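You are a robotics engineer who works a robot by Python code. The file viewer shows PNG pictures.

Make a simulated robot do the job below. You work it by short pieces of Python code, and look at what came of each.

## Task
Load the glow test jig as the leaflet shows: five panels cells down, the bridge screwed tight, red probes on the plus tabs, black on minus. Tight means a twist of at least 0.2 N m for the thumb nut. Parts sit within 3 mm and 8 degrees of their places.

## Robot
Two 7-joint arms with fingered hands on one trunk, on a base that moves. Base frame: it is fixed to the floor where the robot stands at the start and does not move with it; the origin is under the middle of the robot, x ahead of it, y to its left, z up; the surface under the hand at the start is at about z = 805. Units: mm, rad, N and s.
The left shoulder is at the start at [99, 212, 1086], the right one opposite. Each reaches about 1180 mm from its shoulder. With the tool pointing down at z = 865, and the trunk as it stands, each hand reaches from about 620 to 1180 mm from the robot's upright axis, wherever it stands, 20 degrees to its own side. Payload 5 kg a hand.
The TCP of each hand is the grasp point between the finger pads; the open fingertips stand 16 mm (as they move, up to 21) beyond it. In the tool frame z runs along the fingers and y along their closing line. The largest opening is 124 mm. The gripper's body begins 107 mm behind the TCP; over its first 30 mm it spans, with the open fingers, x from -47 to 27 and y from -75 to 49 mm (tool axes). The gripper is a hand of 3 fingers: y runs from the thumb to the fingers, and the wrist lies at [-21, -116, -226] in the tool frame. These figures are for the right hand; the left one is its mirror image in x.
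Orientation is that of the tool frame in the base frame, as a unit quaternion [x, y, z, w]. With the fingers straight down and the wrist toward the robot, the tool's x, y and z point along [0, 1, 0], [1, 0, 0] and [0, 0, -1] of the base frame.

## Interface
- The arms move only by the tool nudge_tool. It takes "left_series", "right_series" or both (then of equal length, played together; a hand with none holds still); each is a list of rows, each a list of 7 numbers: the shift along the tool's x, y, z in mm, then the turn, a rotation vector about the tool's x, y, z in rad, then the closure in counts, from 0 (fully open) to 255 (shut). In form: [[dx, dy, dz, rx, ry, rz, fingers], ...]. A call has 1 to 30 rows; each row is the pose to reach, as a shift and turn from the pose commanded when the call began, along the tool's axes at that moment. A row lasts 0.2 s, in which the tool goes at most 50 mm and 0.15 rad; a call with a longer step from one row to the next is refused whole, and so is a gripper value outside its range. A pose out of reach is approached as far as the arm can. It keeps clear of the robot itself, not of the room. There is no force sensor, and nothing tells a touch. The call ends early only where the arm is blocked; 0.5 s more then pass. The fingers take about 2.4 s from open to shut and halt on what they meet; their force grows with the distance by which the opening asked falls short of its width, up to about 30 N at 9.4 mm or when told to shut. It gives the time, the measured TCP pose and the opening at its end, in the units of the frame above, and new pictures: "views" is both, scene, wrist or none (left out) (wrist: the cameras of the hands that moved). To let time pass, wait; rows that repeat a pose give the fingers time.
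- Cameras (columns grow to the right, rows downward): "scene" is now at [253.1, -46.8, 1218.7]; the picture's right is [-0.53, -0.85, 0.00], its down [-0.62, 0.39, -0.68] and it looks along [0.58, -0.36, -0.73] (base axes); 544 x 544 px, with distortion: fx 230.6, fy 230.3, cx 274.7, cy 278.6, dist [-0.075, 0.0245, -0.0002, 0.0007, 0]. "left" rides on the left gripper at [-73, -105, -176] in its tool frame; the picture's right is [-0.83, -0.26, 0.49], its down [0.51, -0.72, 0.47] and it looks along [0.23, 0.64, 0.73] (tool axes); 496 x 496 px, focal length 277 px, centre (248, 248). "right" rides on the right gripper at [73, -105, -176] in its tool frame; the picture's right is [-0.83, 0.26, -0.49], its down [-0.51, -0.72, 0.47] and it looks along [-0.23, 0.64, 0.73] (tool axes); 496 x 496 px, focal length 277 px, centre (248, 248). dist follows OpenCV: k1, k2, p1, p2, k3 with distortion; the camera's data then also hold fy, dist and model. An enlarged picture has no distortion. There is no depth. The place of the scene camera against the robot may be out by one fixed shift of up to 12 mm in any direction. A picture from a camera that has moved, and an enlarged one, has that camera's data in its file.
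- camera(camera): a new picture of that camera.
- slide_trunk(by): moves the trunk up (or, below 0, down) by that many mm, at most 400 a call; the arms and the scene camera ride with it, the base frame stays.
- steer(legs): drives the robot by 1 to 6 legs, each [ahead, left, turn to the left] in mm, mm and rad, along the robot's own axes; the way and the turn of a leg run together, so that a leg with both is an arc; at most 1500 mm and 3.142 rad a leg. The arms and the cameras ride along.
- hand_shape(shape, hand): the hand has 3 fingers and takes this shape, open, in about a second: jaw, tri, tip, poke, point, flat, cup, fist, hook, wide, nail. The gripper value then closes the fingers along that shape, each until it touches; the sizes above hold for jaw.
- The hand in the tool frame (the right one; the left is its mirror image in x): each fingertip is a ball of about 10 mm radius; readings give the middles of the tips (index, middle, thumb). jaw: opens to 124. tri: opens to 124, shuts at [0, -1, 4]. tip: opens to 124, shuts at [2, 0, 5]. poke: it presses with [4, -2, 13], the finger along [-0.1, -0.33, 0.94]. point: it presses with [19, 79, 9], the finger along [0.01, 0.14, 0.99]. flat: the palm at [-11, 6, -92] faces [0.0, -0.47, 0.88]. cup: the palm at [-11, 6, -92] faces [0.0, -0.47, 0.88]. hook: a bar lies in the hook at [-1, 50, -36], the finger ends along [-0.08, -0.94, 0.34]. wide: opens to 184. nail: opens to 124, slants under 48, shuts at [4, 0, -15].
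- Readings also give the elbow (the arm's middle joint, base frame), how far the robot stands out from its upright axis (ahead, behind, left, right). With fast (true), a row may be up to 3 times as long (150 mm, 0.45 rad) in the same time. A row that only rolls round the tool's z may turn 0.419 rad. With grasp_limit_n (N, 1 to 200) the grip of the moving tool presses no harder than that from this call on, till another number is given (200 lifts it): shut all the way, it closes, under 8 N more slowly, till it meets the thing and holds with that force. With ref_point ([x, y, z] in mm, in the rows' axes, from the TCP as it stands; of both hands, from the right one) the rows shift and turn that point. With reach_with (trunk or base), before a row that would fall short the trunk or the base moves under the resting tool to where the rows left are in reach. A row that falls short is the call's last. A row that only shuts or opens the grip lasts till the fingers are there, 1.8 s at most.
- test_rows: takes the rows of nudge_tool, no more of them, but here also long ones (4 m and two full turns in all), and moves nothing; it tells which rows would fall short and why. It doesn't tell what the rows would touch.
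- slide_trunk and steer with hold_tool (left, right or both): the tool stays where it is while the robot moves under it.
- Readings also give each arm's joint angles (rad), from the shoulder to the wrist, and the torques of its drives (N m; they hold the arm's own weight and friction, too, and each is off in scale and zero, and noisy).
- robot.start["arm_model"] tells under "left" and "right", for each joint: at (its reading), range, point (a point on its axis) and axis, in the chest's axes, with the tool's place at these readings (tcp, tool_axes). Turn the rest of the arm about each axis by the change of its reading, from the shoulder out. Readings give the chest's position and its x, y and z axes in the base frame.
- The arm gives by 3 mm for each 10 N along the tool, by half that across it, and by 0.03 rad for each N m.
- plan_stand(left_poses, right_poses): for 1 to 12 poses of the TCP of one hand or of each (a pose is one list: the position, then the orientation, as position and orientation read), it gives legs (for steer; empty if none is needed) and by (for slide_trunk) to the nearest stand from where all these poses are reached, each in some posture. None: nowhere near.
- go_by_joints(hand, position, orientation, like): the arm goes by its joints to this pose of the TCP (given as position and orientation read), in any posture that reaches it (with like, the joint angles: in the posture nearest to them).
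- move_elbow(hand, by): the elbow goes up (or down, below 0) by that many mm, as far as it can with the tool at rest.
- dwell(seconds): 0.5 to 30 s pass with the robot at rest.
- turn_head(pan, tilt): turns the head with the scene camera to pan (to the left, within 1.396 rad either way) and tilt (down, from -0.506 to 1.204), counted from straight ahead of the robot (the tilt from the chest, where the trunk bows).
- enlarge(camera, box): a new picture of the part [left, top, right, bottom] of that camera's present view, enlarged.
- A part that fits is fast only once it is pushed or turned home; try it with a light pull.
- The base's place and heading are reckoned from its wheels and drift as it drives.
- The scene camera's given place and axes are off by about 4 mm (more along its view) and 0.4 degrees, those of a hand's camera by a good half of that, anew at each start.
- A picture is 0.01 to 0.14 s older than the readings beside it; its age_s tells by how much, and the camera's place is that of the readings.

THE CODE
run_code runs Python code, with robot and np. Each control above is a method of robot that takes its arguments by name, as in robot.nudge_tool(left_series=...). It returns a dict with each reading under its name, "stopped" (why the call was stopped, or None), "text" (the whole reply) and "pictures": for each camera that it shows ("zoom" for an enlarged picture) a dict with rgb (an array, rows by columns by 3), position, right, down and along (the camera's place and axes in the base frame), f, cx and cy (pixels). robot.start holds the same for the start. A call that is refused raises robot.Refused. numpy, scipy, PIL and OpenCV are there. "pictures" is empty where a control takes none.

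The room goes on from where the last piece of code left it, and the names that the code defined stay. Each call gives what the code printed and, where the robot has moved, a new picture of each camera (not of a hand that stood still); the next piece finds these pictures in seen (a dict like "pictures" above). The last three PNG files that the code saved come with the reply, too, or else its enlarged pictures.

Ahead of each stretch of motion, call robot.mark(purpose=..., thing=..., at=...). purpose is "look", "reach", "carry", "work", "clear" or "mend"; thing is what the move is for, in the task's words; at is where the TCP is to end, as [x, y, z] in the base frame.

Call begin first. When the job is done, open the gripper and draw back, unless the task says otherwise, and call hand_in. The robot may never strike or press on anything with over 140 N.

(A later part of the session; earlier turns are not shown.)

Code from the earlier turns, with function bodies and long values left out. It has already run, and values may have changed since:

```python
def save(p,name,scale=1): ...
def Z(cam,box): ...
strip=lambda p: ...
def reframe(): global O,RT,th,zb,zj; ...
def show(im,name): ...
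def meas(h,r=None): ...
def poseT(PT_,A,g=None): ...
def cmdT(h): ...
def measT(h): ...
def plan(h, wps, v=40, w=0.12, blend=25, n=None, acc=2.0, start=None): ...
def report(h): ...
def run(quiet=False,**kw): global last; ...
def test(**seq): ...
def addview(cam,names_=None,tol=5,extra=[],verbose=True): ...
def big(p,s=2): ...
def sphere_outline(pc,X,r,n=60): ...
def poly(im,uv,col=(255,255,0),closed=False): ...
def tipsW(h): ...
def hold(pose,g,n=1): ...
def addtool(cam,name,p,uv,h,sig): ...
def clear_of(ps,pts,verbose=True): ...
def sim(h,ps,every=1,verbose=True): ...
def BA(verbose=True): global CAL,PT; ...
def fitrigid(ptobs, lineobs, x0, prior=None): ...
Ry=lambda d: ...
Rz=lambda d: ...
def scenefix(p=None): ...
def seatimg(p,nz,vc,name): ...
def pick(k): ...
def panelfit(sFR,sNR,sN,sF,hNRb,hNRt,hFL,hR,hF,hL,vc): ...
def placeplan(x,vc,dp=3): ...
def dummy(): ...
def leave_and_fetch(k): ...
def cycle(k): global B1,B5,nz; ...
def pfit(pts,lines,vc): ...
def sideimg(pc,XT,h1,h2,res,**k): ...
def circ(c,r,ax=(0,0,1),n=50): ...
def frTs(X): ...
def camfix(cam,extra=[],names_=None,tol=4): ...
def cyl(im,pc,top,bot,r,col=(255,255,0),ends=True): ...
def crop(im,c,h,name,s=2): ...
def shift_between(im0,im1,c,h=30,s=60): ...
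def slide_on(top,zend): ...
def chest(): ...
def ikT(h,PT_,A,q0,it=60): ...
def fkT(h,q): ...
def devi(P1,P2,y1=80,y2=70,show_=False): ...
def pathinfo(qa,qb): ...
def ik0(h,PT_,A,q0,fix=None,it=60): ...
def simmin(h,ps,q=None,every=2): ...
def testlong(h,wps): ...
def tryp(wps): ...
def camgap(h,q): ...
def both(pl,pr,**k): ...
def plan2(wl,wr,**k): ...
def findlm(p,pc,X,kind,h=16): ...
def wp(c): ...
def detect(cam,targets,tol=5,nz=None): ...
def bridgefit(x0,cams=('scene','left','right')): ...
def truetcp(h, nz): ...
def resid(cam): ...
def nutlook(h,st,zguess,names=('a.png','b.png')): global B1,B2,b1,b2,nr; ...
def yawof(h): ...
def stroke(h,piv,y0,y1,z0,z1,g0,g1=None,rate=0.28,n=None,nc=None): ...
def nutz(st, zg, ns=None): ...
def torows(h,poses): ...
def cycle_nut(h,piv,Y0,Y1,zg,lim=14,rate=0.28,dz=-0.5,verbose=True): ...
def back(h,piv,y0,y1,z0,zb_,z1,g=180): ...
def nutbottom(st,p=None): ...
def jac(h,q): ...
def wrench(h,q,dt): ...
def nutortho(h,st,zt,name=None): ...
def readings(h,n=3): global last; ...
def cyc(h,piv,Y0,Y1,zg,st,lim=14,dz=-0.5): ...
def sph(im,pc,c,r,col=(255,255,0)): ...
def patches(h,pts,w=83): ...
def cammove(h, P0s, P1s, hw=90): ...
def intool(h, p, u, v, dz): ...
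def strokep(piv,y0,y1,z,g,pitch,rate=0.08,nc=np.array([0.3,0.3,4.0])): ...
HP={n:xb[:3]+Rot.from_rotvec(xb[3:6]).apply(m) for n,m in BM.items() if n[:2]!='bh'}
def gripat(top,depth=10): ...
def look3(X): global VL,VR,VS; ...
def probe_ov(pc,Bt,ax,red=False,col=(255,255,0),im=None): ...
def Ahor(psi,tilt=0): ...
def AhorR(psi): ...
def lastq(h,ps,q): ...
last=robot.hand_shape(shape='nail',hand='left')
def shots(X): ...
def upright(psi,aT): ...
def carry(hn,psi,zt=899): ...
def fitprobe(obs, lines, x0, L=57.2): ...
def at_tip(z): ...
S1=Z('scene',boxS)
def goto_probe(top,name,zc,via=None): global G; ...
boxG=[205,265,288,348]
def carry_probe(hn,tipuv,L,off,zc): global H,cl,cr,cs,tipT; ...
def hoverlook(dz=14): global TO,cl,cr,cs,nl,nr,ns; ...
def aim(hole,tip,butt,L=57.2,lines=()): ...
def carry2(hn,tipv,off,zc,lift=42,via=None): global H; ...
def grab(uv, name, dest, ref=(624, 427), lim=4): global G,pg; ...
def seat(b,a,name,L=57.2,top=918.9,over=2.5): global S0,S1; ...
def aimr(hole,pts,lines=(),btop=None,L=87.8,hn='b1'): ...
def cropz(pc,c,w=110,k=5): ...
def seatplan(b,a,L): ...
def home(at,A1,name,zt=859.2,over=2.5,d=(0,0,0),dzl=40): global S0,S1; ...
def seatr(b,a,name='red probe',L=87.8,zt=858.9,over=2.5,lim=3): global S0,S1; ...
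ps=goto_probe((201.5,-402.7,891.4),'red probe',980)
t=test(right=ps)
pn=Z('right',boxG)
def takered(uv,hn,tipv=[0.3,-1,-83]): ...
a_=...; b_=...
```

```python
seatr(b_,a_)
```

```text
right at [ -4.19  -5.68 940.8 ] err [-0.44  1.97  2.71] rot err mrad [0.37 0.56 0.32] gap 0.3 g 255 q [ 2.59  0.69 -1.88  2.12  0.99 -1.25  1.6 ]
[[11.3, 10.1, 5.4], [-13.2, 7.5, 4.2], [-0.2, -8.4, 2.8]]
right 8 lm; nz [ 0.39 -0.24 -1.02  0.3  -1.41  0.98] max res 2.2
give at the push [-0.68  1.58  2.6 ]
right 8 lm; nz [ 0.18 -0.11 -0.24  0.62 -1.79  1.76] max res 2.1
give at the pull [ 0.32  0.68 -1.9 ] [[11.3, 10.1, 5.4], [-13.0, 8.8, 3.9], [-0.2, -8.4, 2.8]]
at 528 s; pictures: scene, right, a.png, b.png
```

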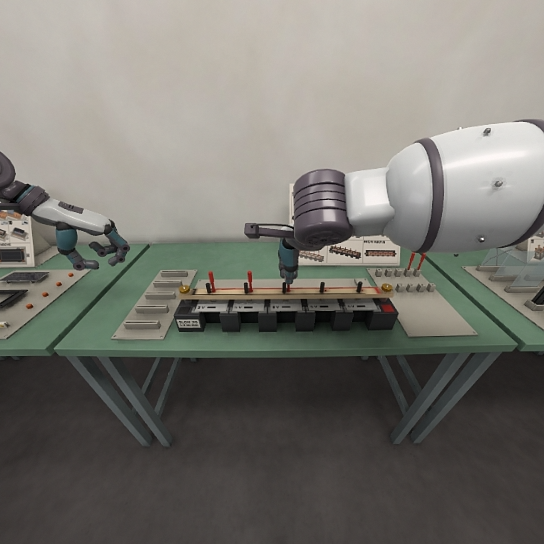

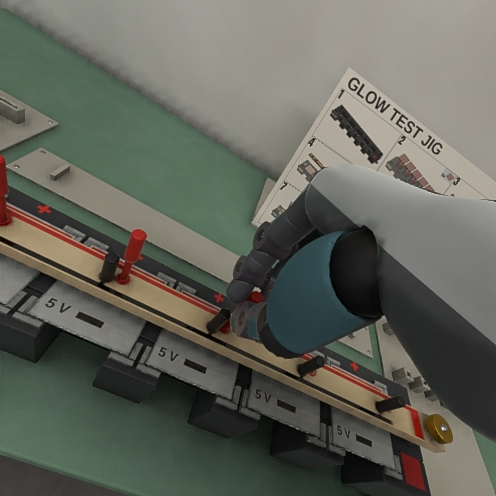

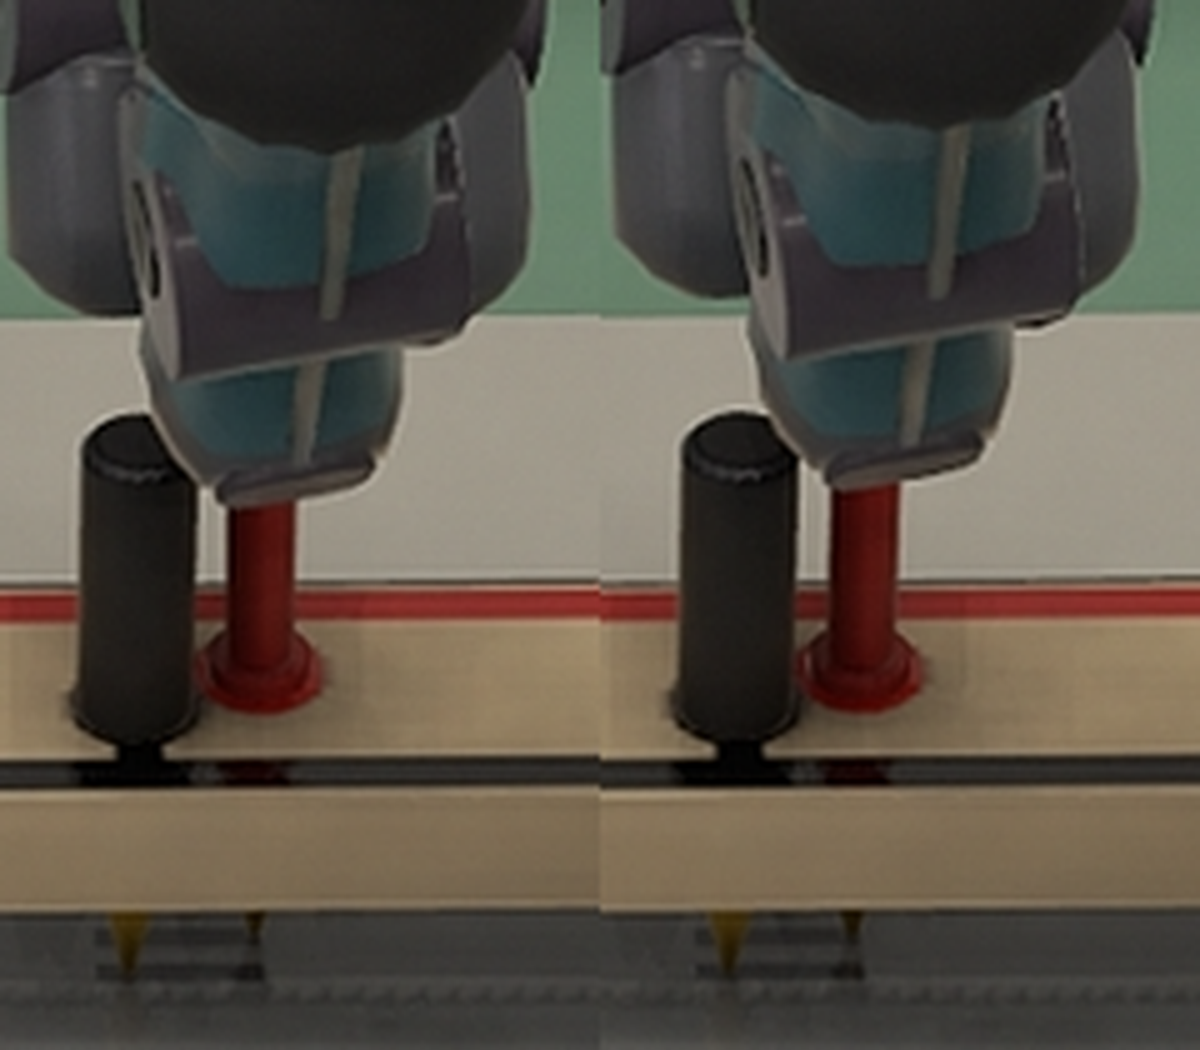

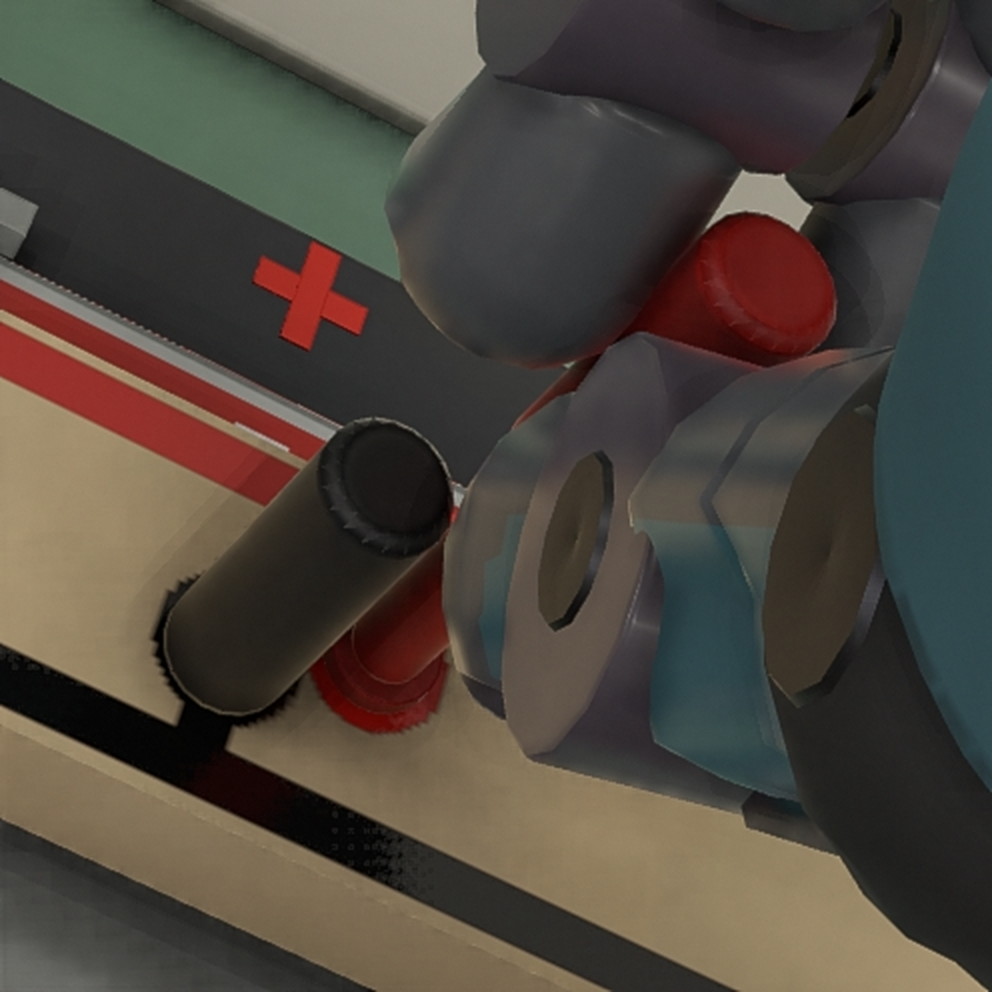

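```python
ps=goto_probe((201.1,-438.3,891.4),'red probe',980)
t=test(right=ps)
if 'every row is in reach' in t['text']:
    run(right=ps,grasp_limit_n=3)
pn=Z('right',boxG); save(pn,'a.png',2)
```

```text
every row is in reach
right fingertips at the last pose, as now bent (base frame): [[667.0, -802.0, 882.0], [659.0, -825.0, 883.0], [618.0, -799.0, 881.0]]
right at [ 197.38 -439.17  886.2 ] err [-1.28  0.13  0.76] rot err mrad [-0.88  2.27 -0.29] gap 27.8 g 200 q [ 2.43  1.   -1.91  1.35  1.44 -0.8   0.44]
at 533 s; pictures: scene, right, a.png
```

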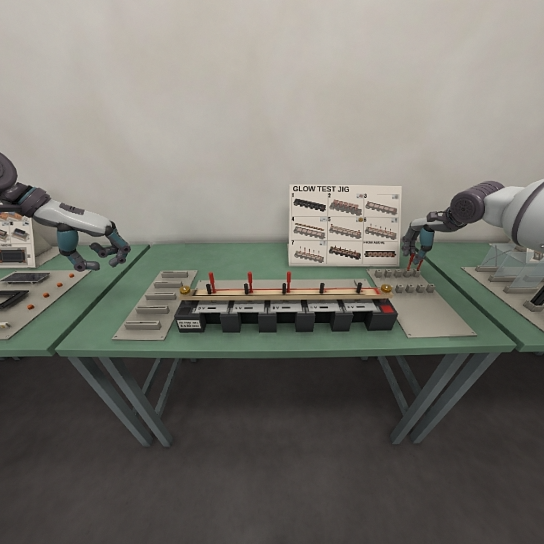

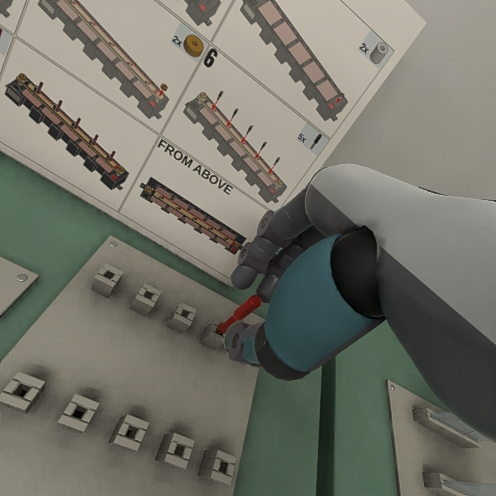

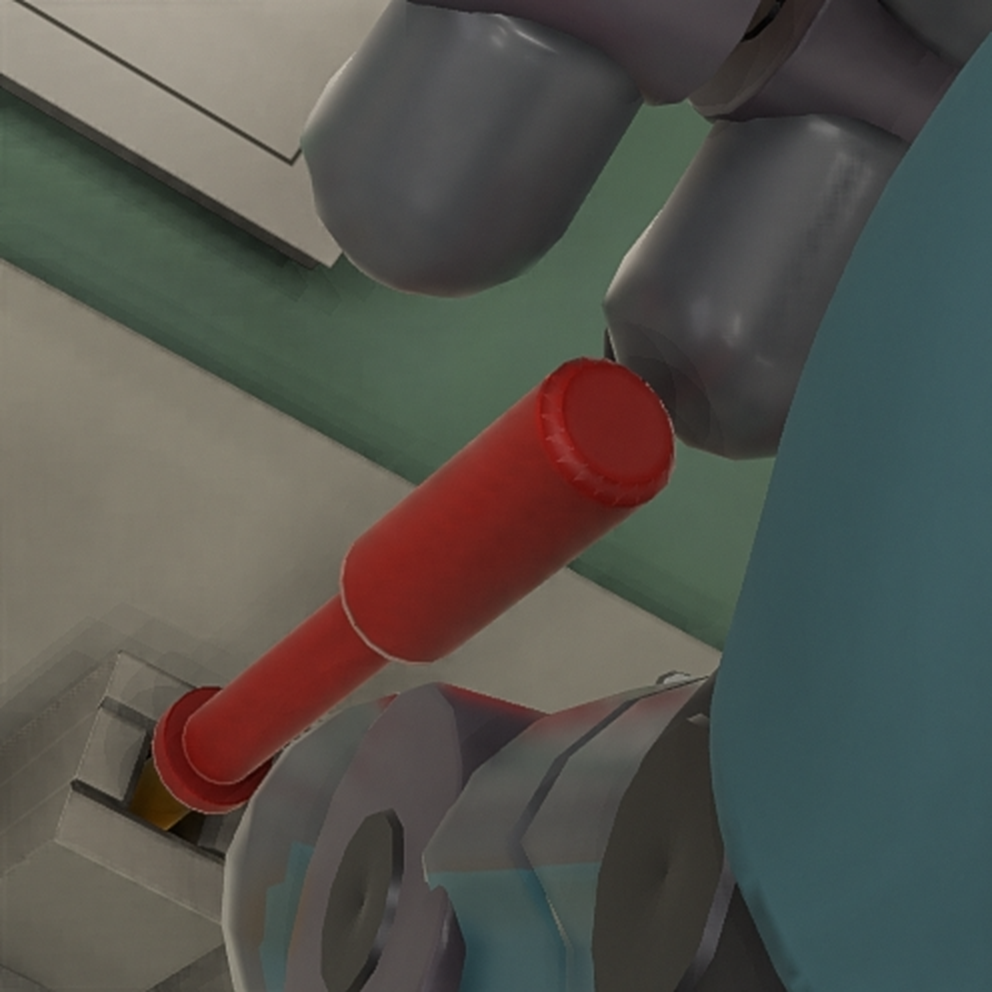

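```python
takered((619,423),'r4',tipv=[0.3,-2,-82.5])
```

```text
correction [0.08 0.4  0.  ]
[[12.3, 6.0, 4.6], [-12.0, 10.6, 4.6], [0.9, -10.6, 2.7]] 535.1
every row is in reach
right fingertips at the last pose, as now bent (base frame): [[566.0, -415.0, 975.0], [563.0, -439.0, 976.0], [546.0, -422.0, 976.0]]
right at [   1.74 -100.86  979.  ] err [-0.77  0.17 -0.67] rot err mrad [-1.71 -2.15  2.48] gap 0.1 g 255 q [ 2.62  0.86 -1.81  2.08  1.16 -1.27  1.31]
[[12.3, 6.0, 4.6], [-12.3, 10.3, 4.7], [0.3, -11.6, 4.3]]
scene 6 lm; nz [-0.04  0.09 -0.13 -0.34 -0.5   0.01] max res 1.2
right 6 lm; nz [-0.14 -0.08 -0.34  0.29 -2.44 -0.8 ] max res 2.0
left 7 lm; nz [-0.15  1.63 -0.26 -0.13 -0.37 -1.09] max res 3.3
true-cmd [-1.03  0.82 -0.69]
at 539 s; pictures: scene, right, a.png, b.png, c.png
```

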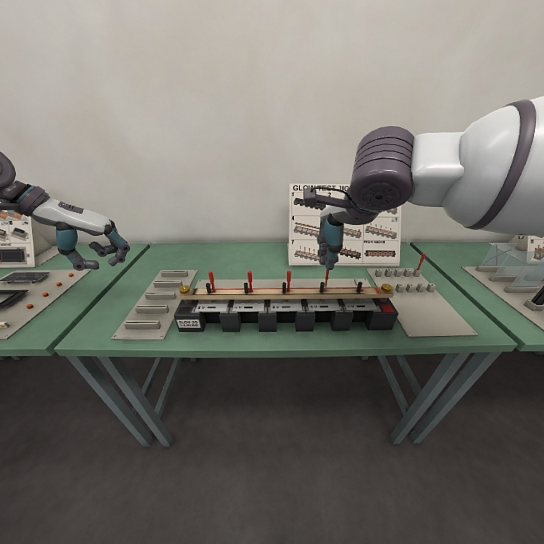

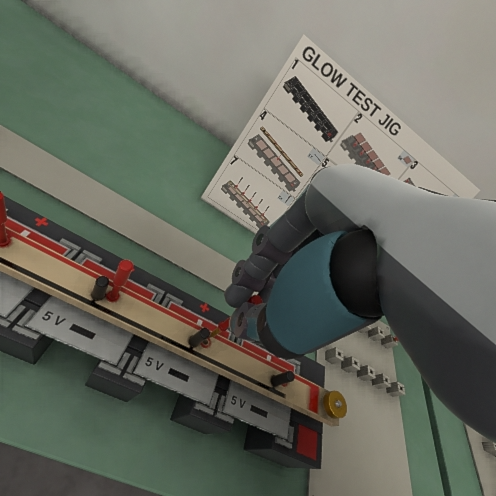

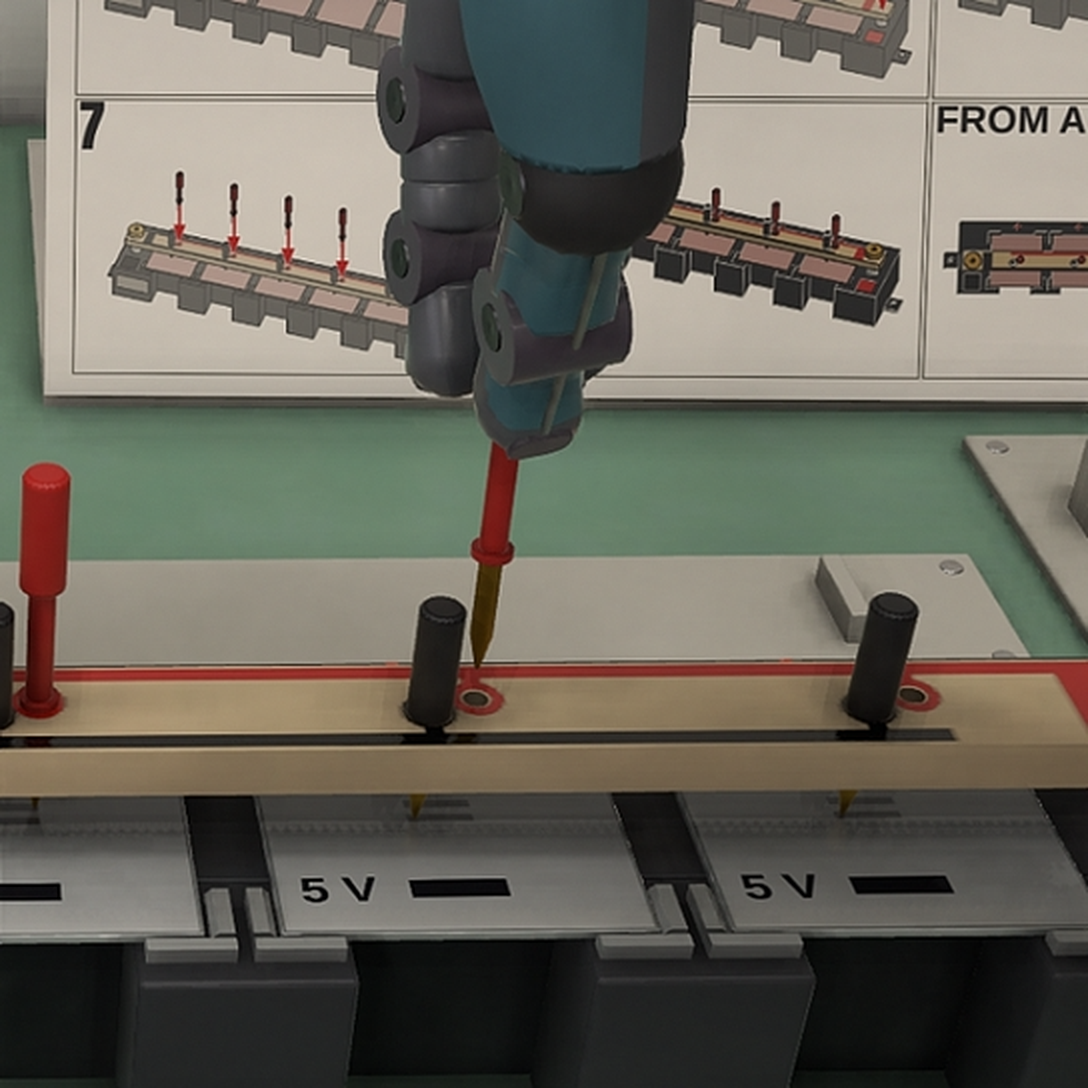

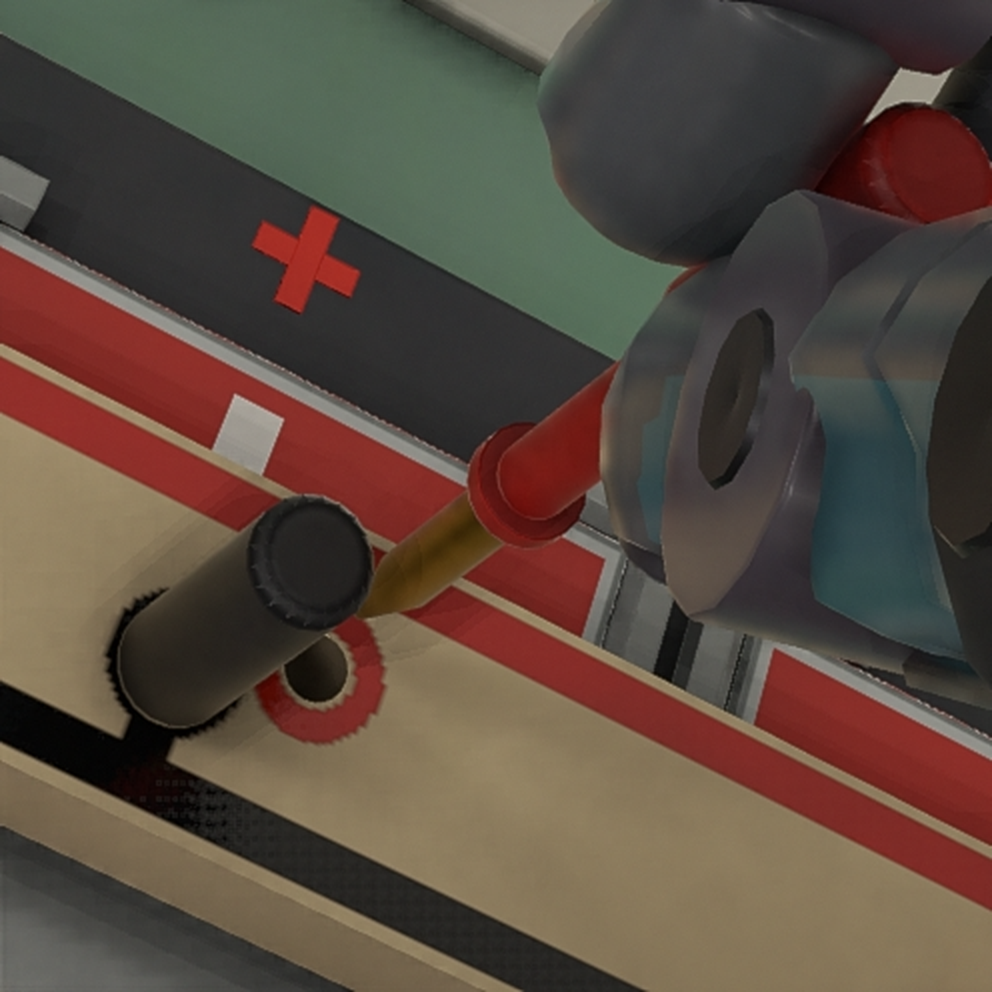

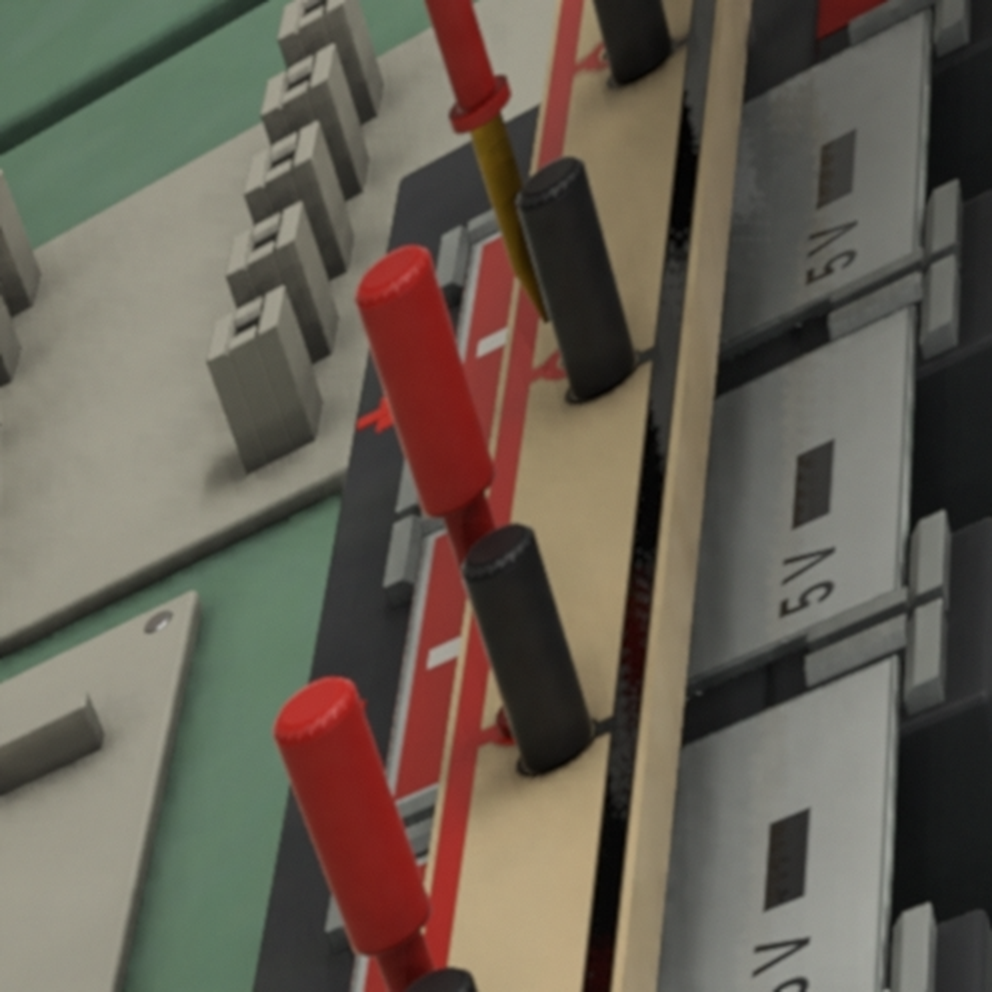

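```python
b_,a_=aimr(dict(s=(476,698),r=(317,669)),[('s',477,667,87.8),('r',358,615,87.8),('l',547,322,87.8),('s',493,552,57.1),('r',527,486,57.1),('l',480,104,57.1),('r',937,165,0)],lines=[('s',504,460),('l',448,5)],btop=dict(l=(550,181),r=(316,555),s=(442,608)),hn='b4')
```

```text
black top shift l [-1.1 -5.7]
black top shift r [5.  3.8]
black top shift s [ 3.3 -0.9]
shifts {'s': array([1.3, 1.1]), 'r': array([2.4, 1.1]), 'l': array([-1.1, -5.7])}
butt [   7.24 -100.47  985.1 ] tip [   4.86 -101.16  897.33] lean deg [-1.55 -0.45] res [-0.4  0.1  0.2  1.1  3.1  2.1 -0.8 -4.2  1.7 -2.7  0.8  0.4 -0.4  0.7 -0.3  1.4]
tip - hole [2.56 0.16 6.46]
butt in tool [-0.27  6.13 -5.75] axis in tool [-0.01 -0.09  1.  ]
at 539 s; pictures: none, as the robot has not moved
```

```python
seatr(b_,a_)
```

```text
right at [  -1.83 -100.84  942.8 ] err [0.43 0.99 1.68] rot err mrad [-0.53  3.49  2.76] gap 0.1 g 255 q [ 2.55  0.88 -1.83  2.13  1.05 -1.24  1.37]
[[12.3, 6.0, 4.6], [-12.0, 9.4, 4.5], [-0.3, -9.9, 4.0]]
right 6 lm; nz [-0.25  1.06 -0.08 -0.39 -2.04  0.26] max res 2.1
give at the push [0.47 0.19 1.47]
right 6 lm; nz [ 0.55 -0.29  0.18  0.49 -0.5   0.06] max res 2.1
give at the pull [ 0.48  0.32 -0.83] [[12.3, 6.0, 4.6], [-11.6, 9.8, 5.2], [-0.3, -9.9, 4.0]]
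at 543 s; pictures: scene, right, a.png, b.png
```

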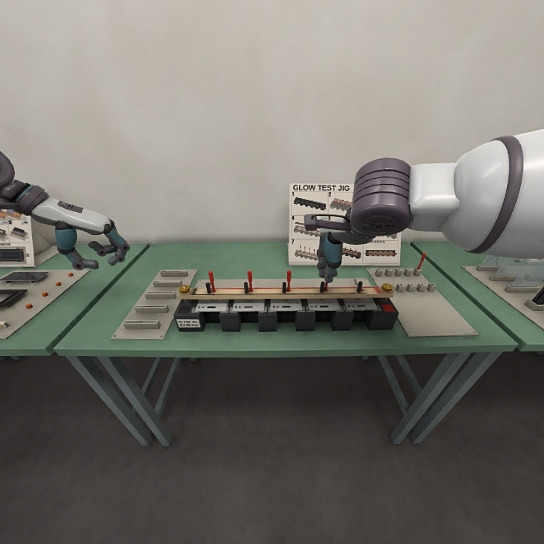

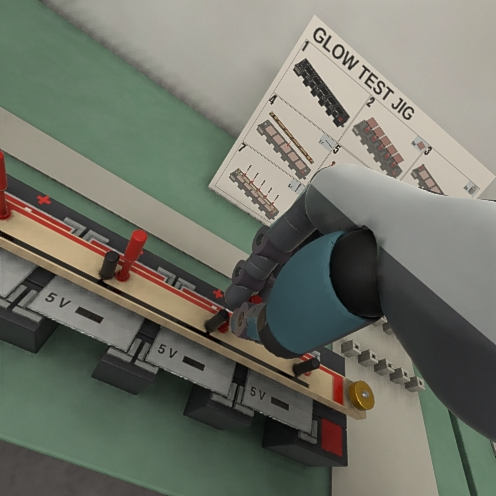

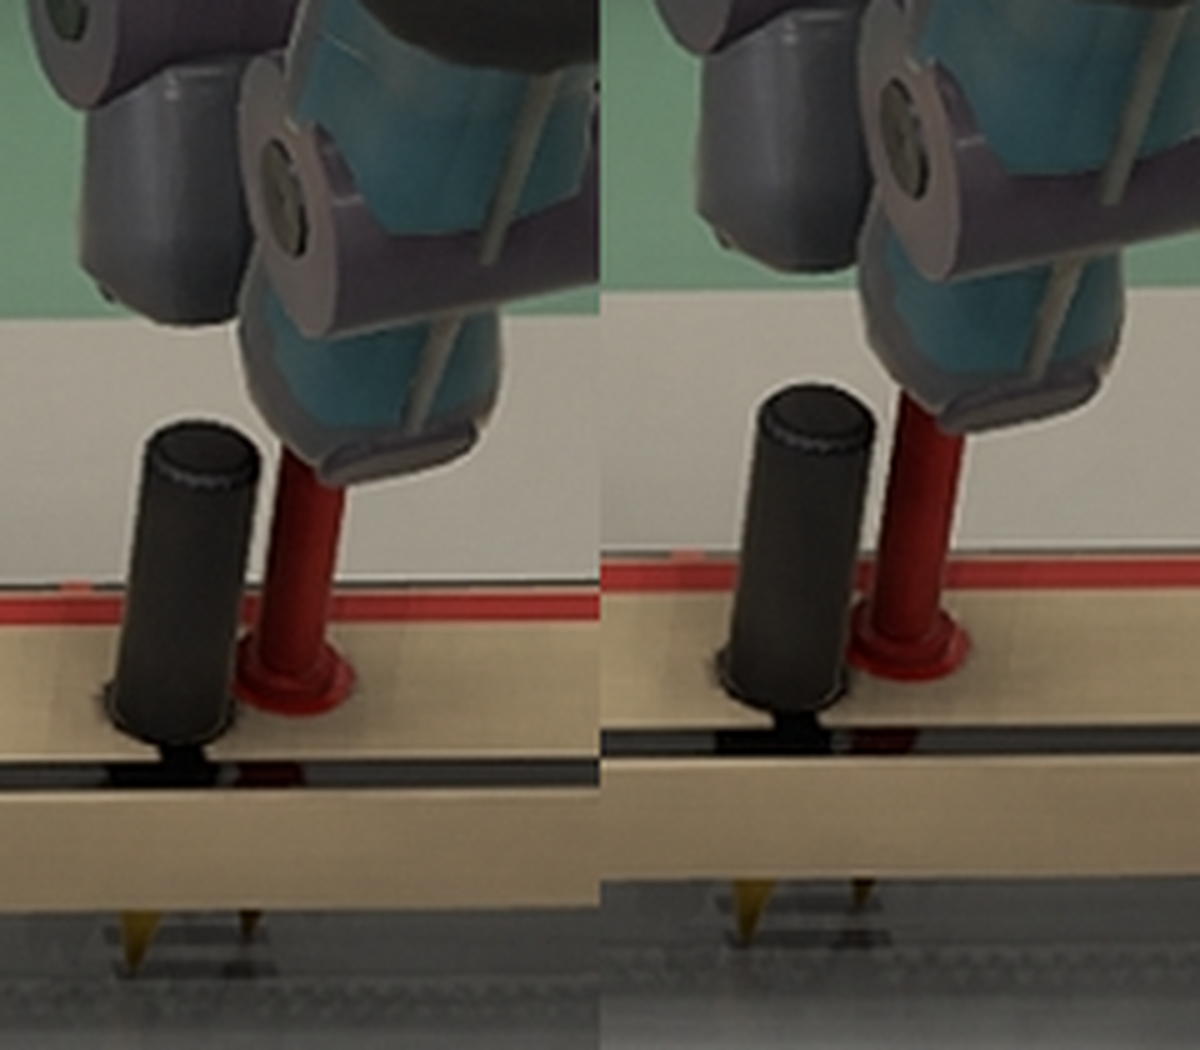

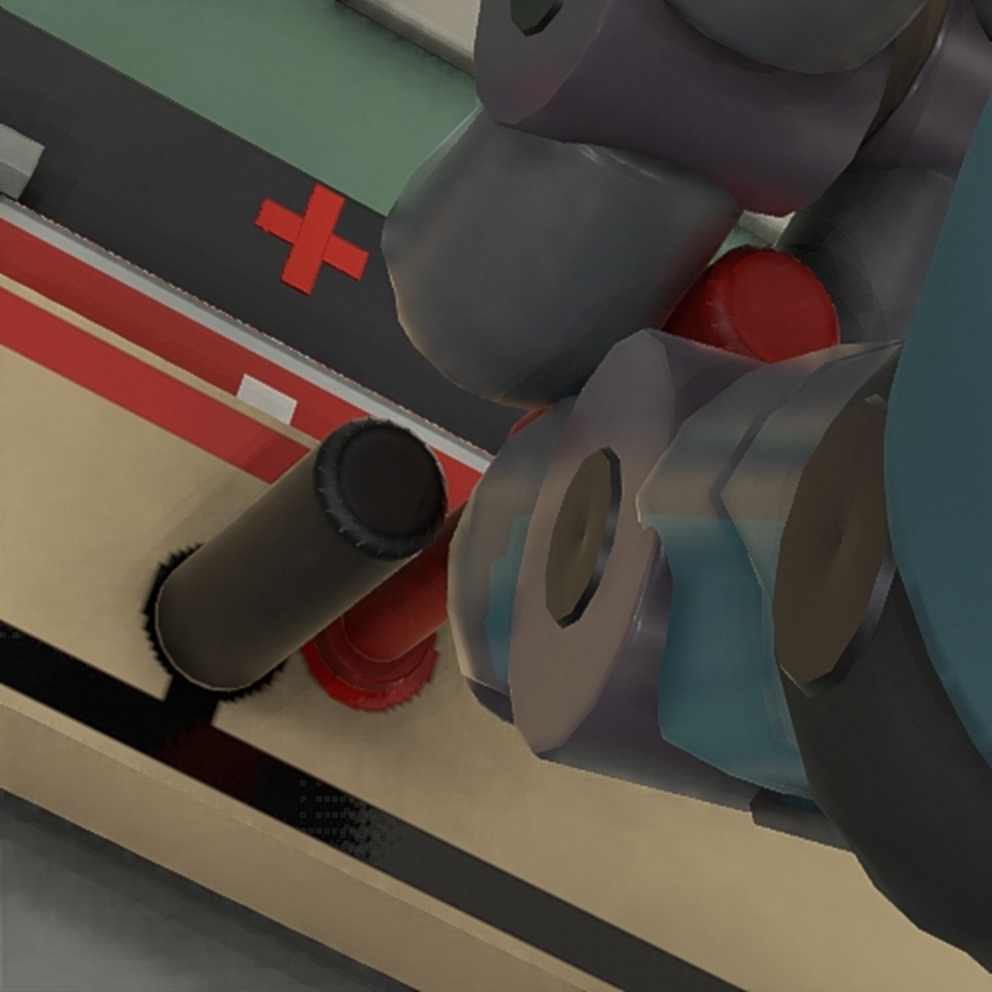

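```python
ps=goto_probe((196.7,-473.0,891.4),'red probe',980)
t=test(right=ps)
if 'every row is in reach' in t['text']:
    run(right=ps,grasp_limit_n=3)
pn=Z('right',boxG); save(pn,'a.png',2)
```

```text
every row is in reach
right fingertips at the last pose, as now bent (base frame): [[652.0, -834.0, 882.0], [645.0, -857.0, 882.0], [604.0, -831.0, 880.0]]
right at [ 193.09 -473.18  885.1 ] err [-1.17  0.82 -0.34] rot err mrad [-2.89 -3.76  2.44] gap 25.8 g 200 q [ 2.38  1.04 -1.82  1.31  1.45 -0.82  0.35]
at 548 s; pictures: scene, right, a.png
```

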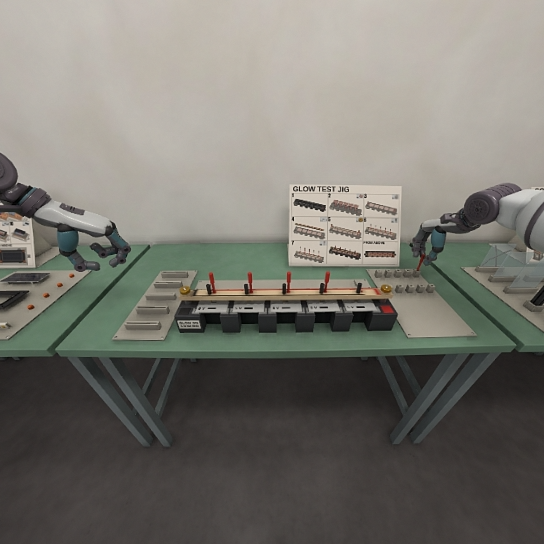

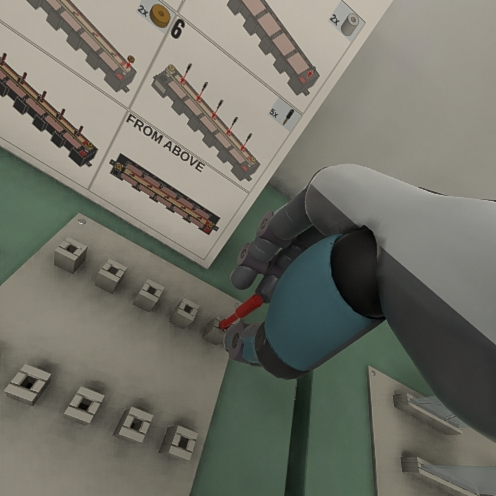

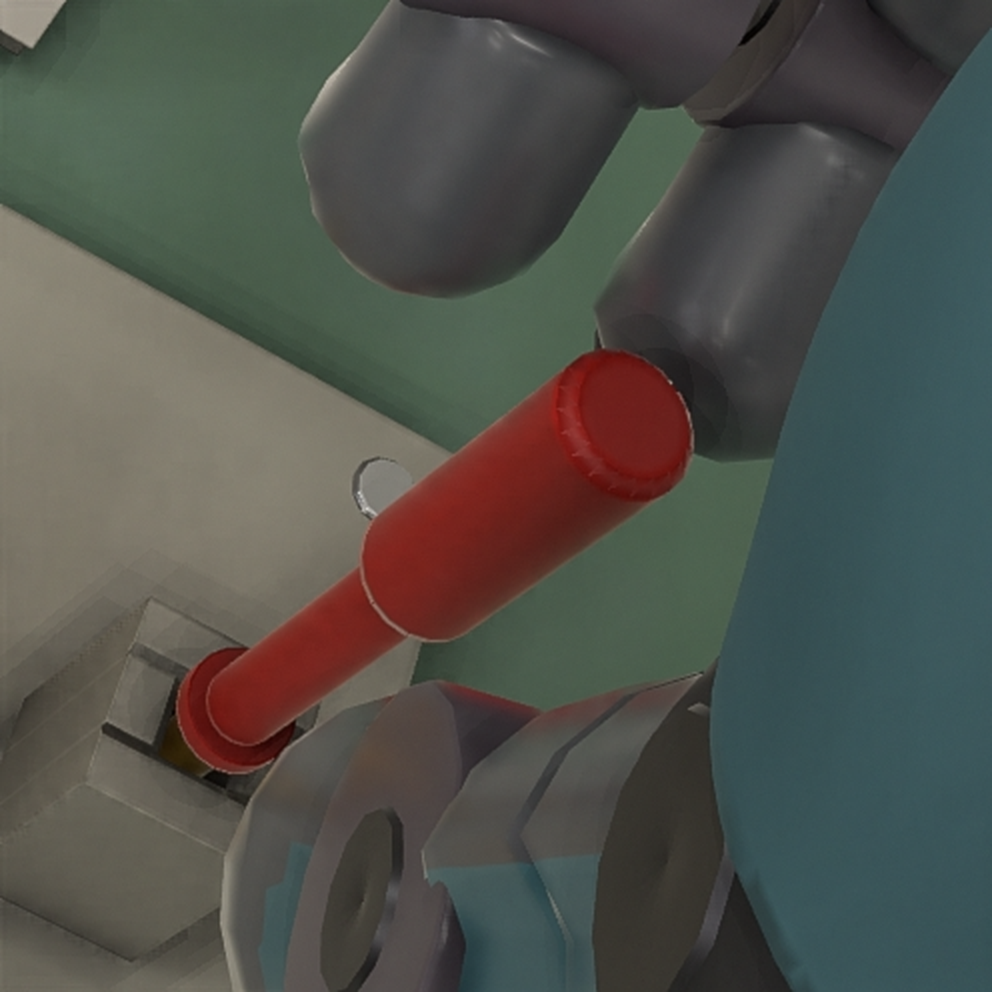

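```python
takered((632,418),'r5',tipv=[2.0,0,-82.5])
```

```text
correction [ 0.86 -0.36  0.  ]
[[12.2, 6.6, 5.1], [-12.1, 6.9, 5.1], [1.3, -12.4, 3.3]] 549.6
every row is in reach
right fingertips at the last pose, as now bent (base frame): [[536.0, -508.0, 975.0], [529.0, -530.0, 975.0], [513.0, -512.0, 976.0]]
right at [  -1.29 -196.26  979.5 ] err [-1.99  1.76 -0.17] rot err mrad [-0.88  2.27 -0.29] gap 0.1 g 255 q [ 2.58  1.05 -1.78  2.09  1.18 -1.24  1.12]
[[12.5, 5.4, 4.9], [-12.1, 6.9, 5.1], [1.3, -12.4, 3.3]]
scene 6 lm; nz [-0.08  0.07 -0.13 -0.27 -0.4   0.05] max res 1.0
right 5 lm; nz [ 0.59  0.01 -0.78  0.07 -0.85  0.08] max res 2.1
left 8 lm; nz [-0.1   1.63 -0.29 -0.25 -0.4  -1.26] max res 3.3
true-cmd [-2.43  1.6   0.58]
at 554 s; pictures: scene, right, a.png, b.png, c.png
```

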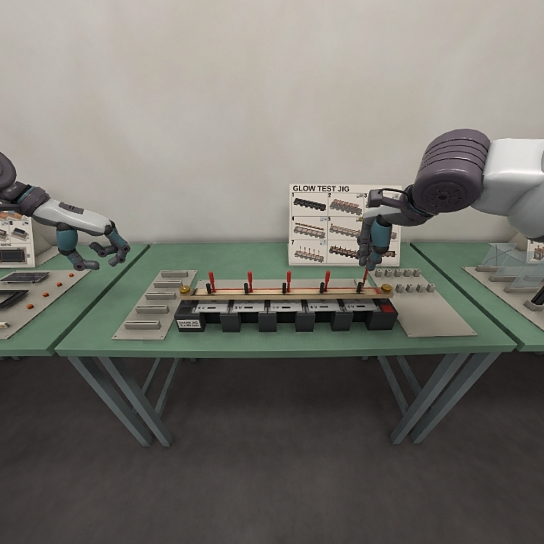

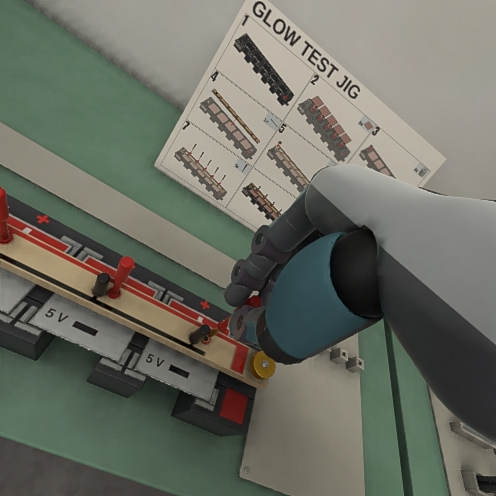

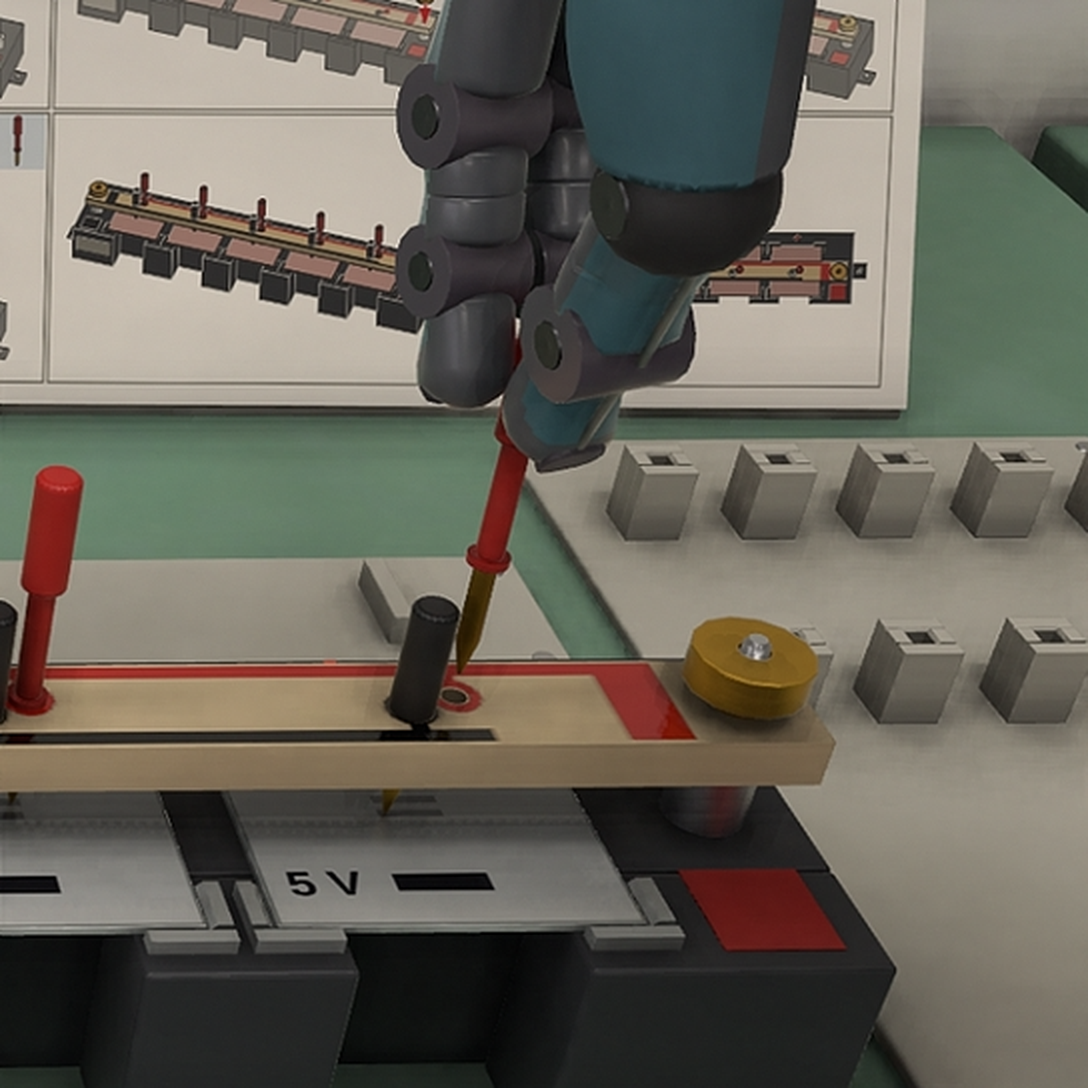

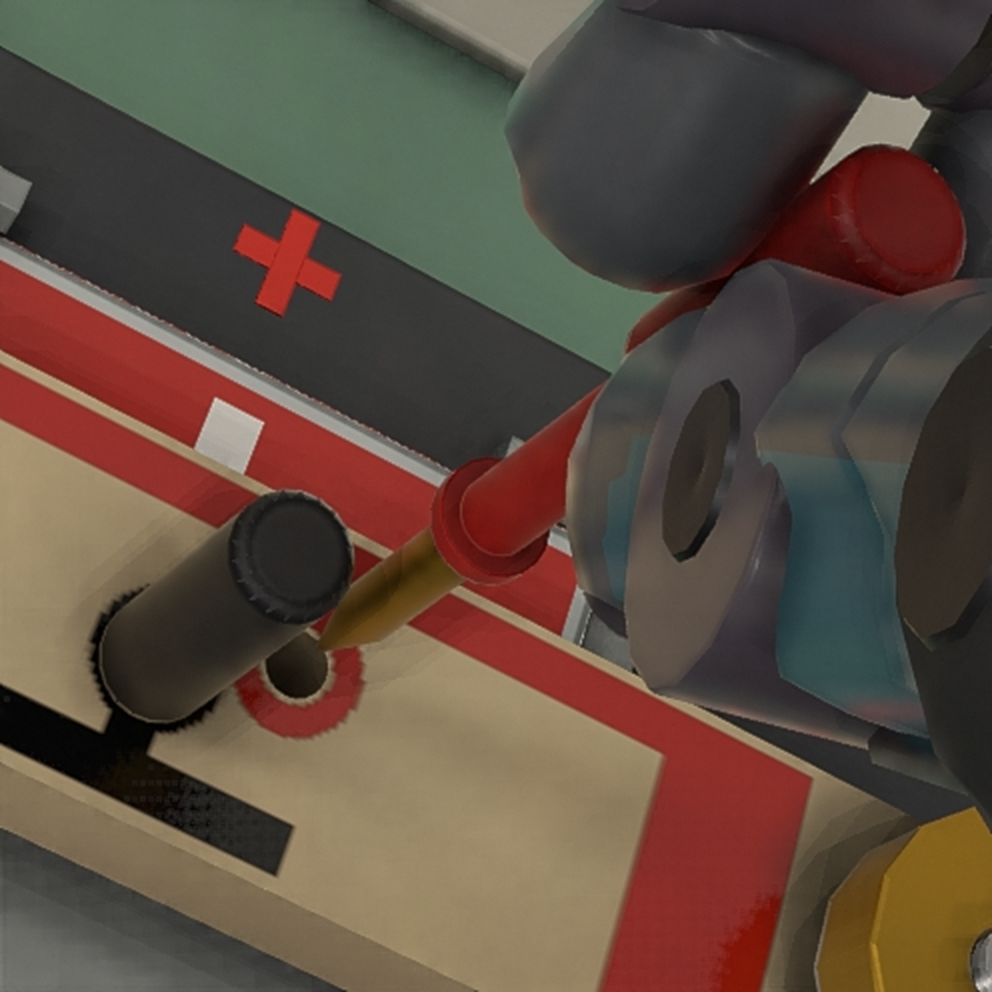

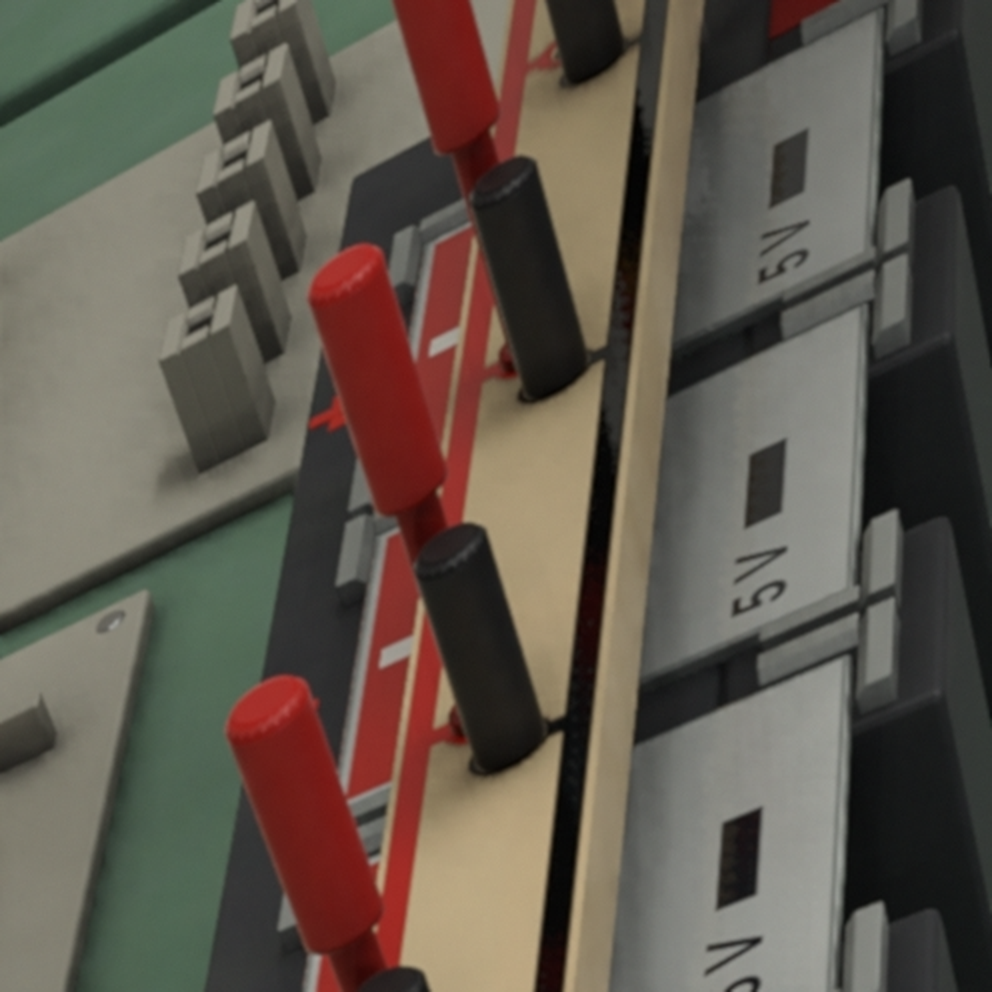

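```python
b_,a_=aimr(dict(s=(454,695),r=(298,665)),[('s',460,674,87.8),('r',324,647,87.8),('s',489,559,57.1),('r',490,522,57.1),('r',906,208,0)],lines=[('s',511,460)],btop=dict(r=(298,549),s=(436,608)),hn='b5')
```

```text
black top shift r [4.5 7. ]
black top shift s [ 3.  -1.3]
shifts {'s': array([1.4, 1.7]), 'r': array([2.8, 3.6]), 'l': array([0., 0.])}
butt [   3.63 -195.74  984.94] tip [   1.45 -195.9   897.17] lean deg [-1.42 -0.11] res [-0.8  0.4 -2.1  2.  -0.8 -1.4  3.5 -2.6 -1.3  0.9  1.3]
tip - hole [-0.76  0.42  6.3 ]
butt in tool [ 0.69  5.63 -4.36] axis in tool [-0.   -0.09  1.  ]
at 554 s; pictures: none, as the robot has not moved
```

```python
seatr(b_+np.array([0.6,0,0]),a_,zt=858.1,over=2.8)
```

```text
right at [  -0.73 -197.03  942.  ] err [0.47 1.57 1.52] rot err mrad [-4.06 -1.76  0.8 ] gap 0.1 g 255 q [ 2.52  1.07 -1.79  2.13  1.07 -1.2   1.17]
[[12.5, 5.4, 4.9], [-12.1, 6.9, 5.1], [1.3, -12.4, 3.3]]
right 5 lm; nz [ 1.2  -0.75 -0.57  0.93 -1.77 -0.89] max res 2.5
give at the push [ 3.36 -0.15  2.25]
right 5 lm; nz [ 0.12  0.38 -0.39 -0.07 -2.25 -0.32] max res 2.3
give at the pull [ 2.91 -0.19 -3.18] [[12.7, 6.6, 4.5], [-12.1, 6.9, 5.1], [1.3, -12.4, 3.3]]
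at 558 s; pictures: scene, right, a.png, b.png
```

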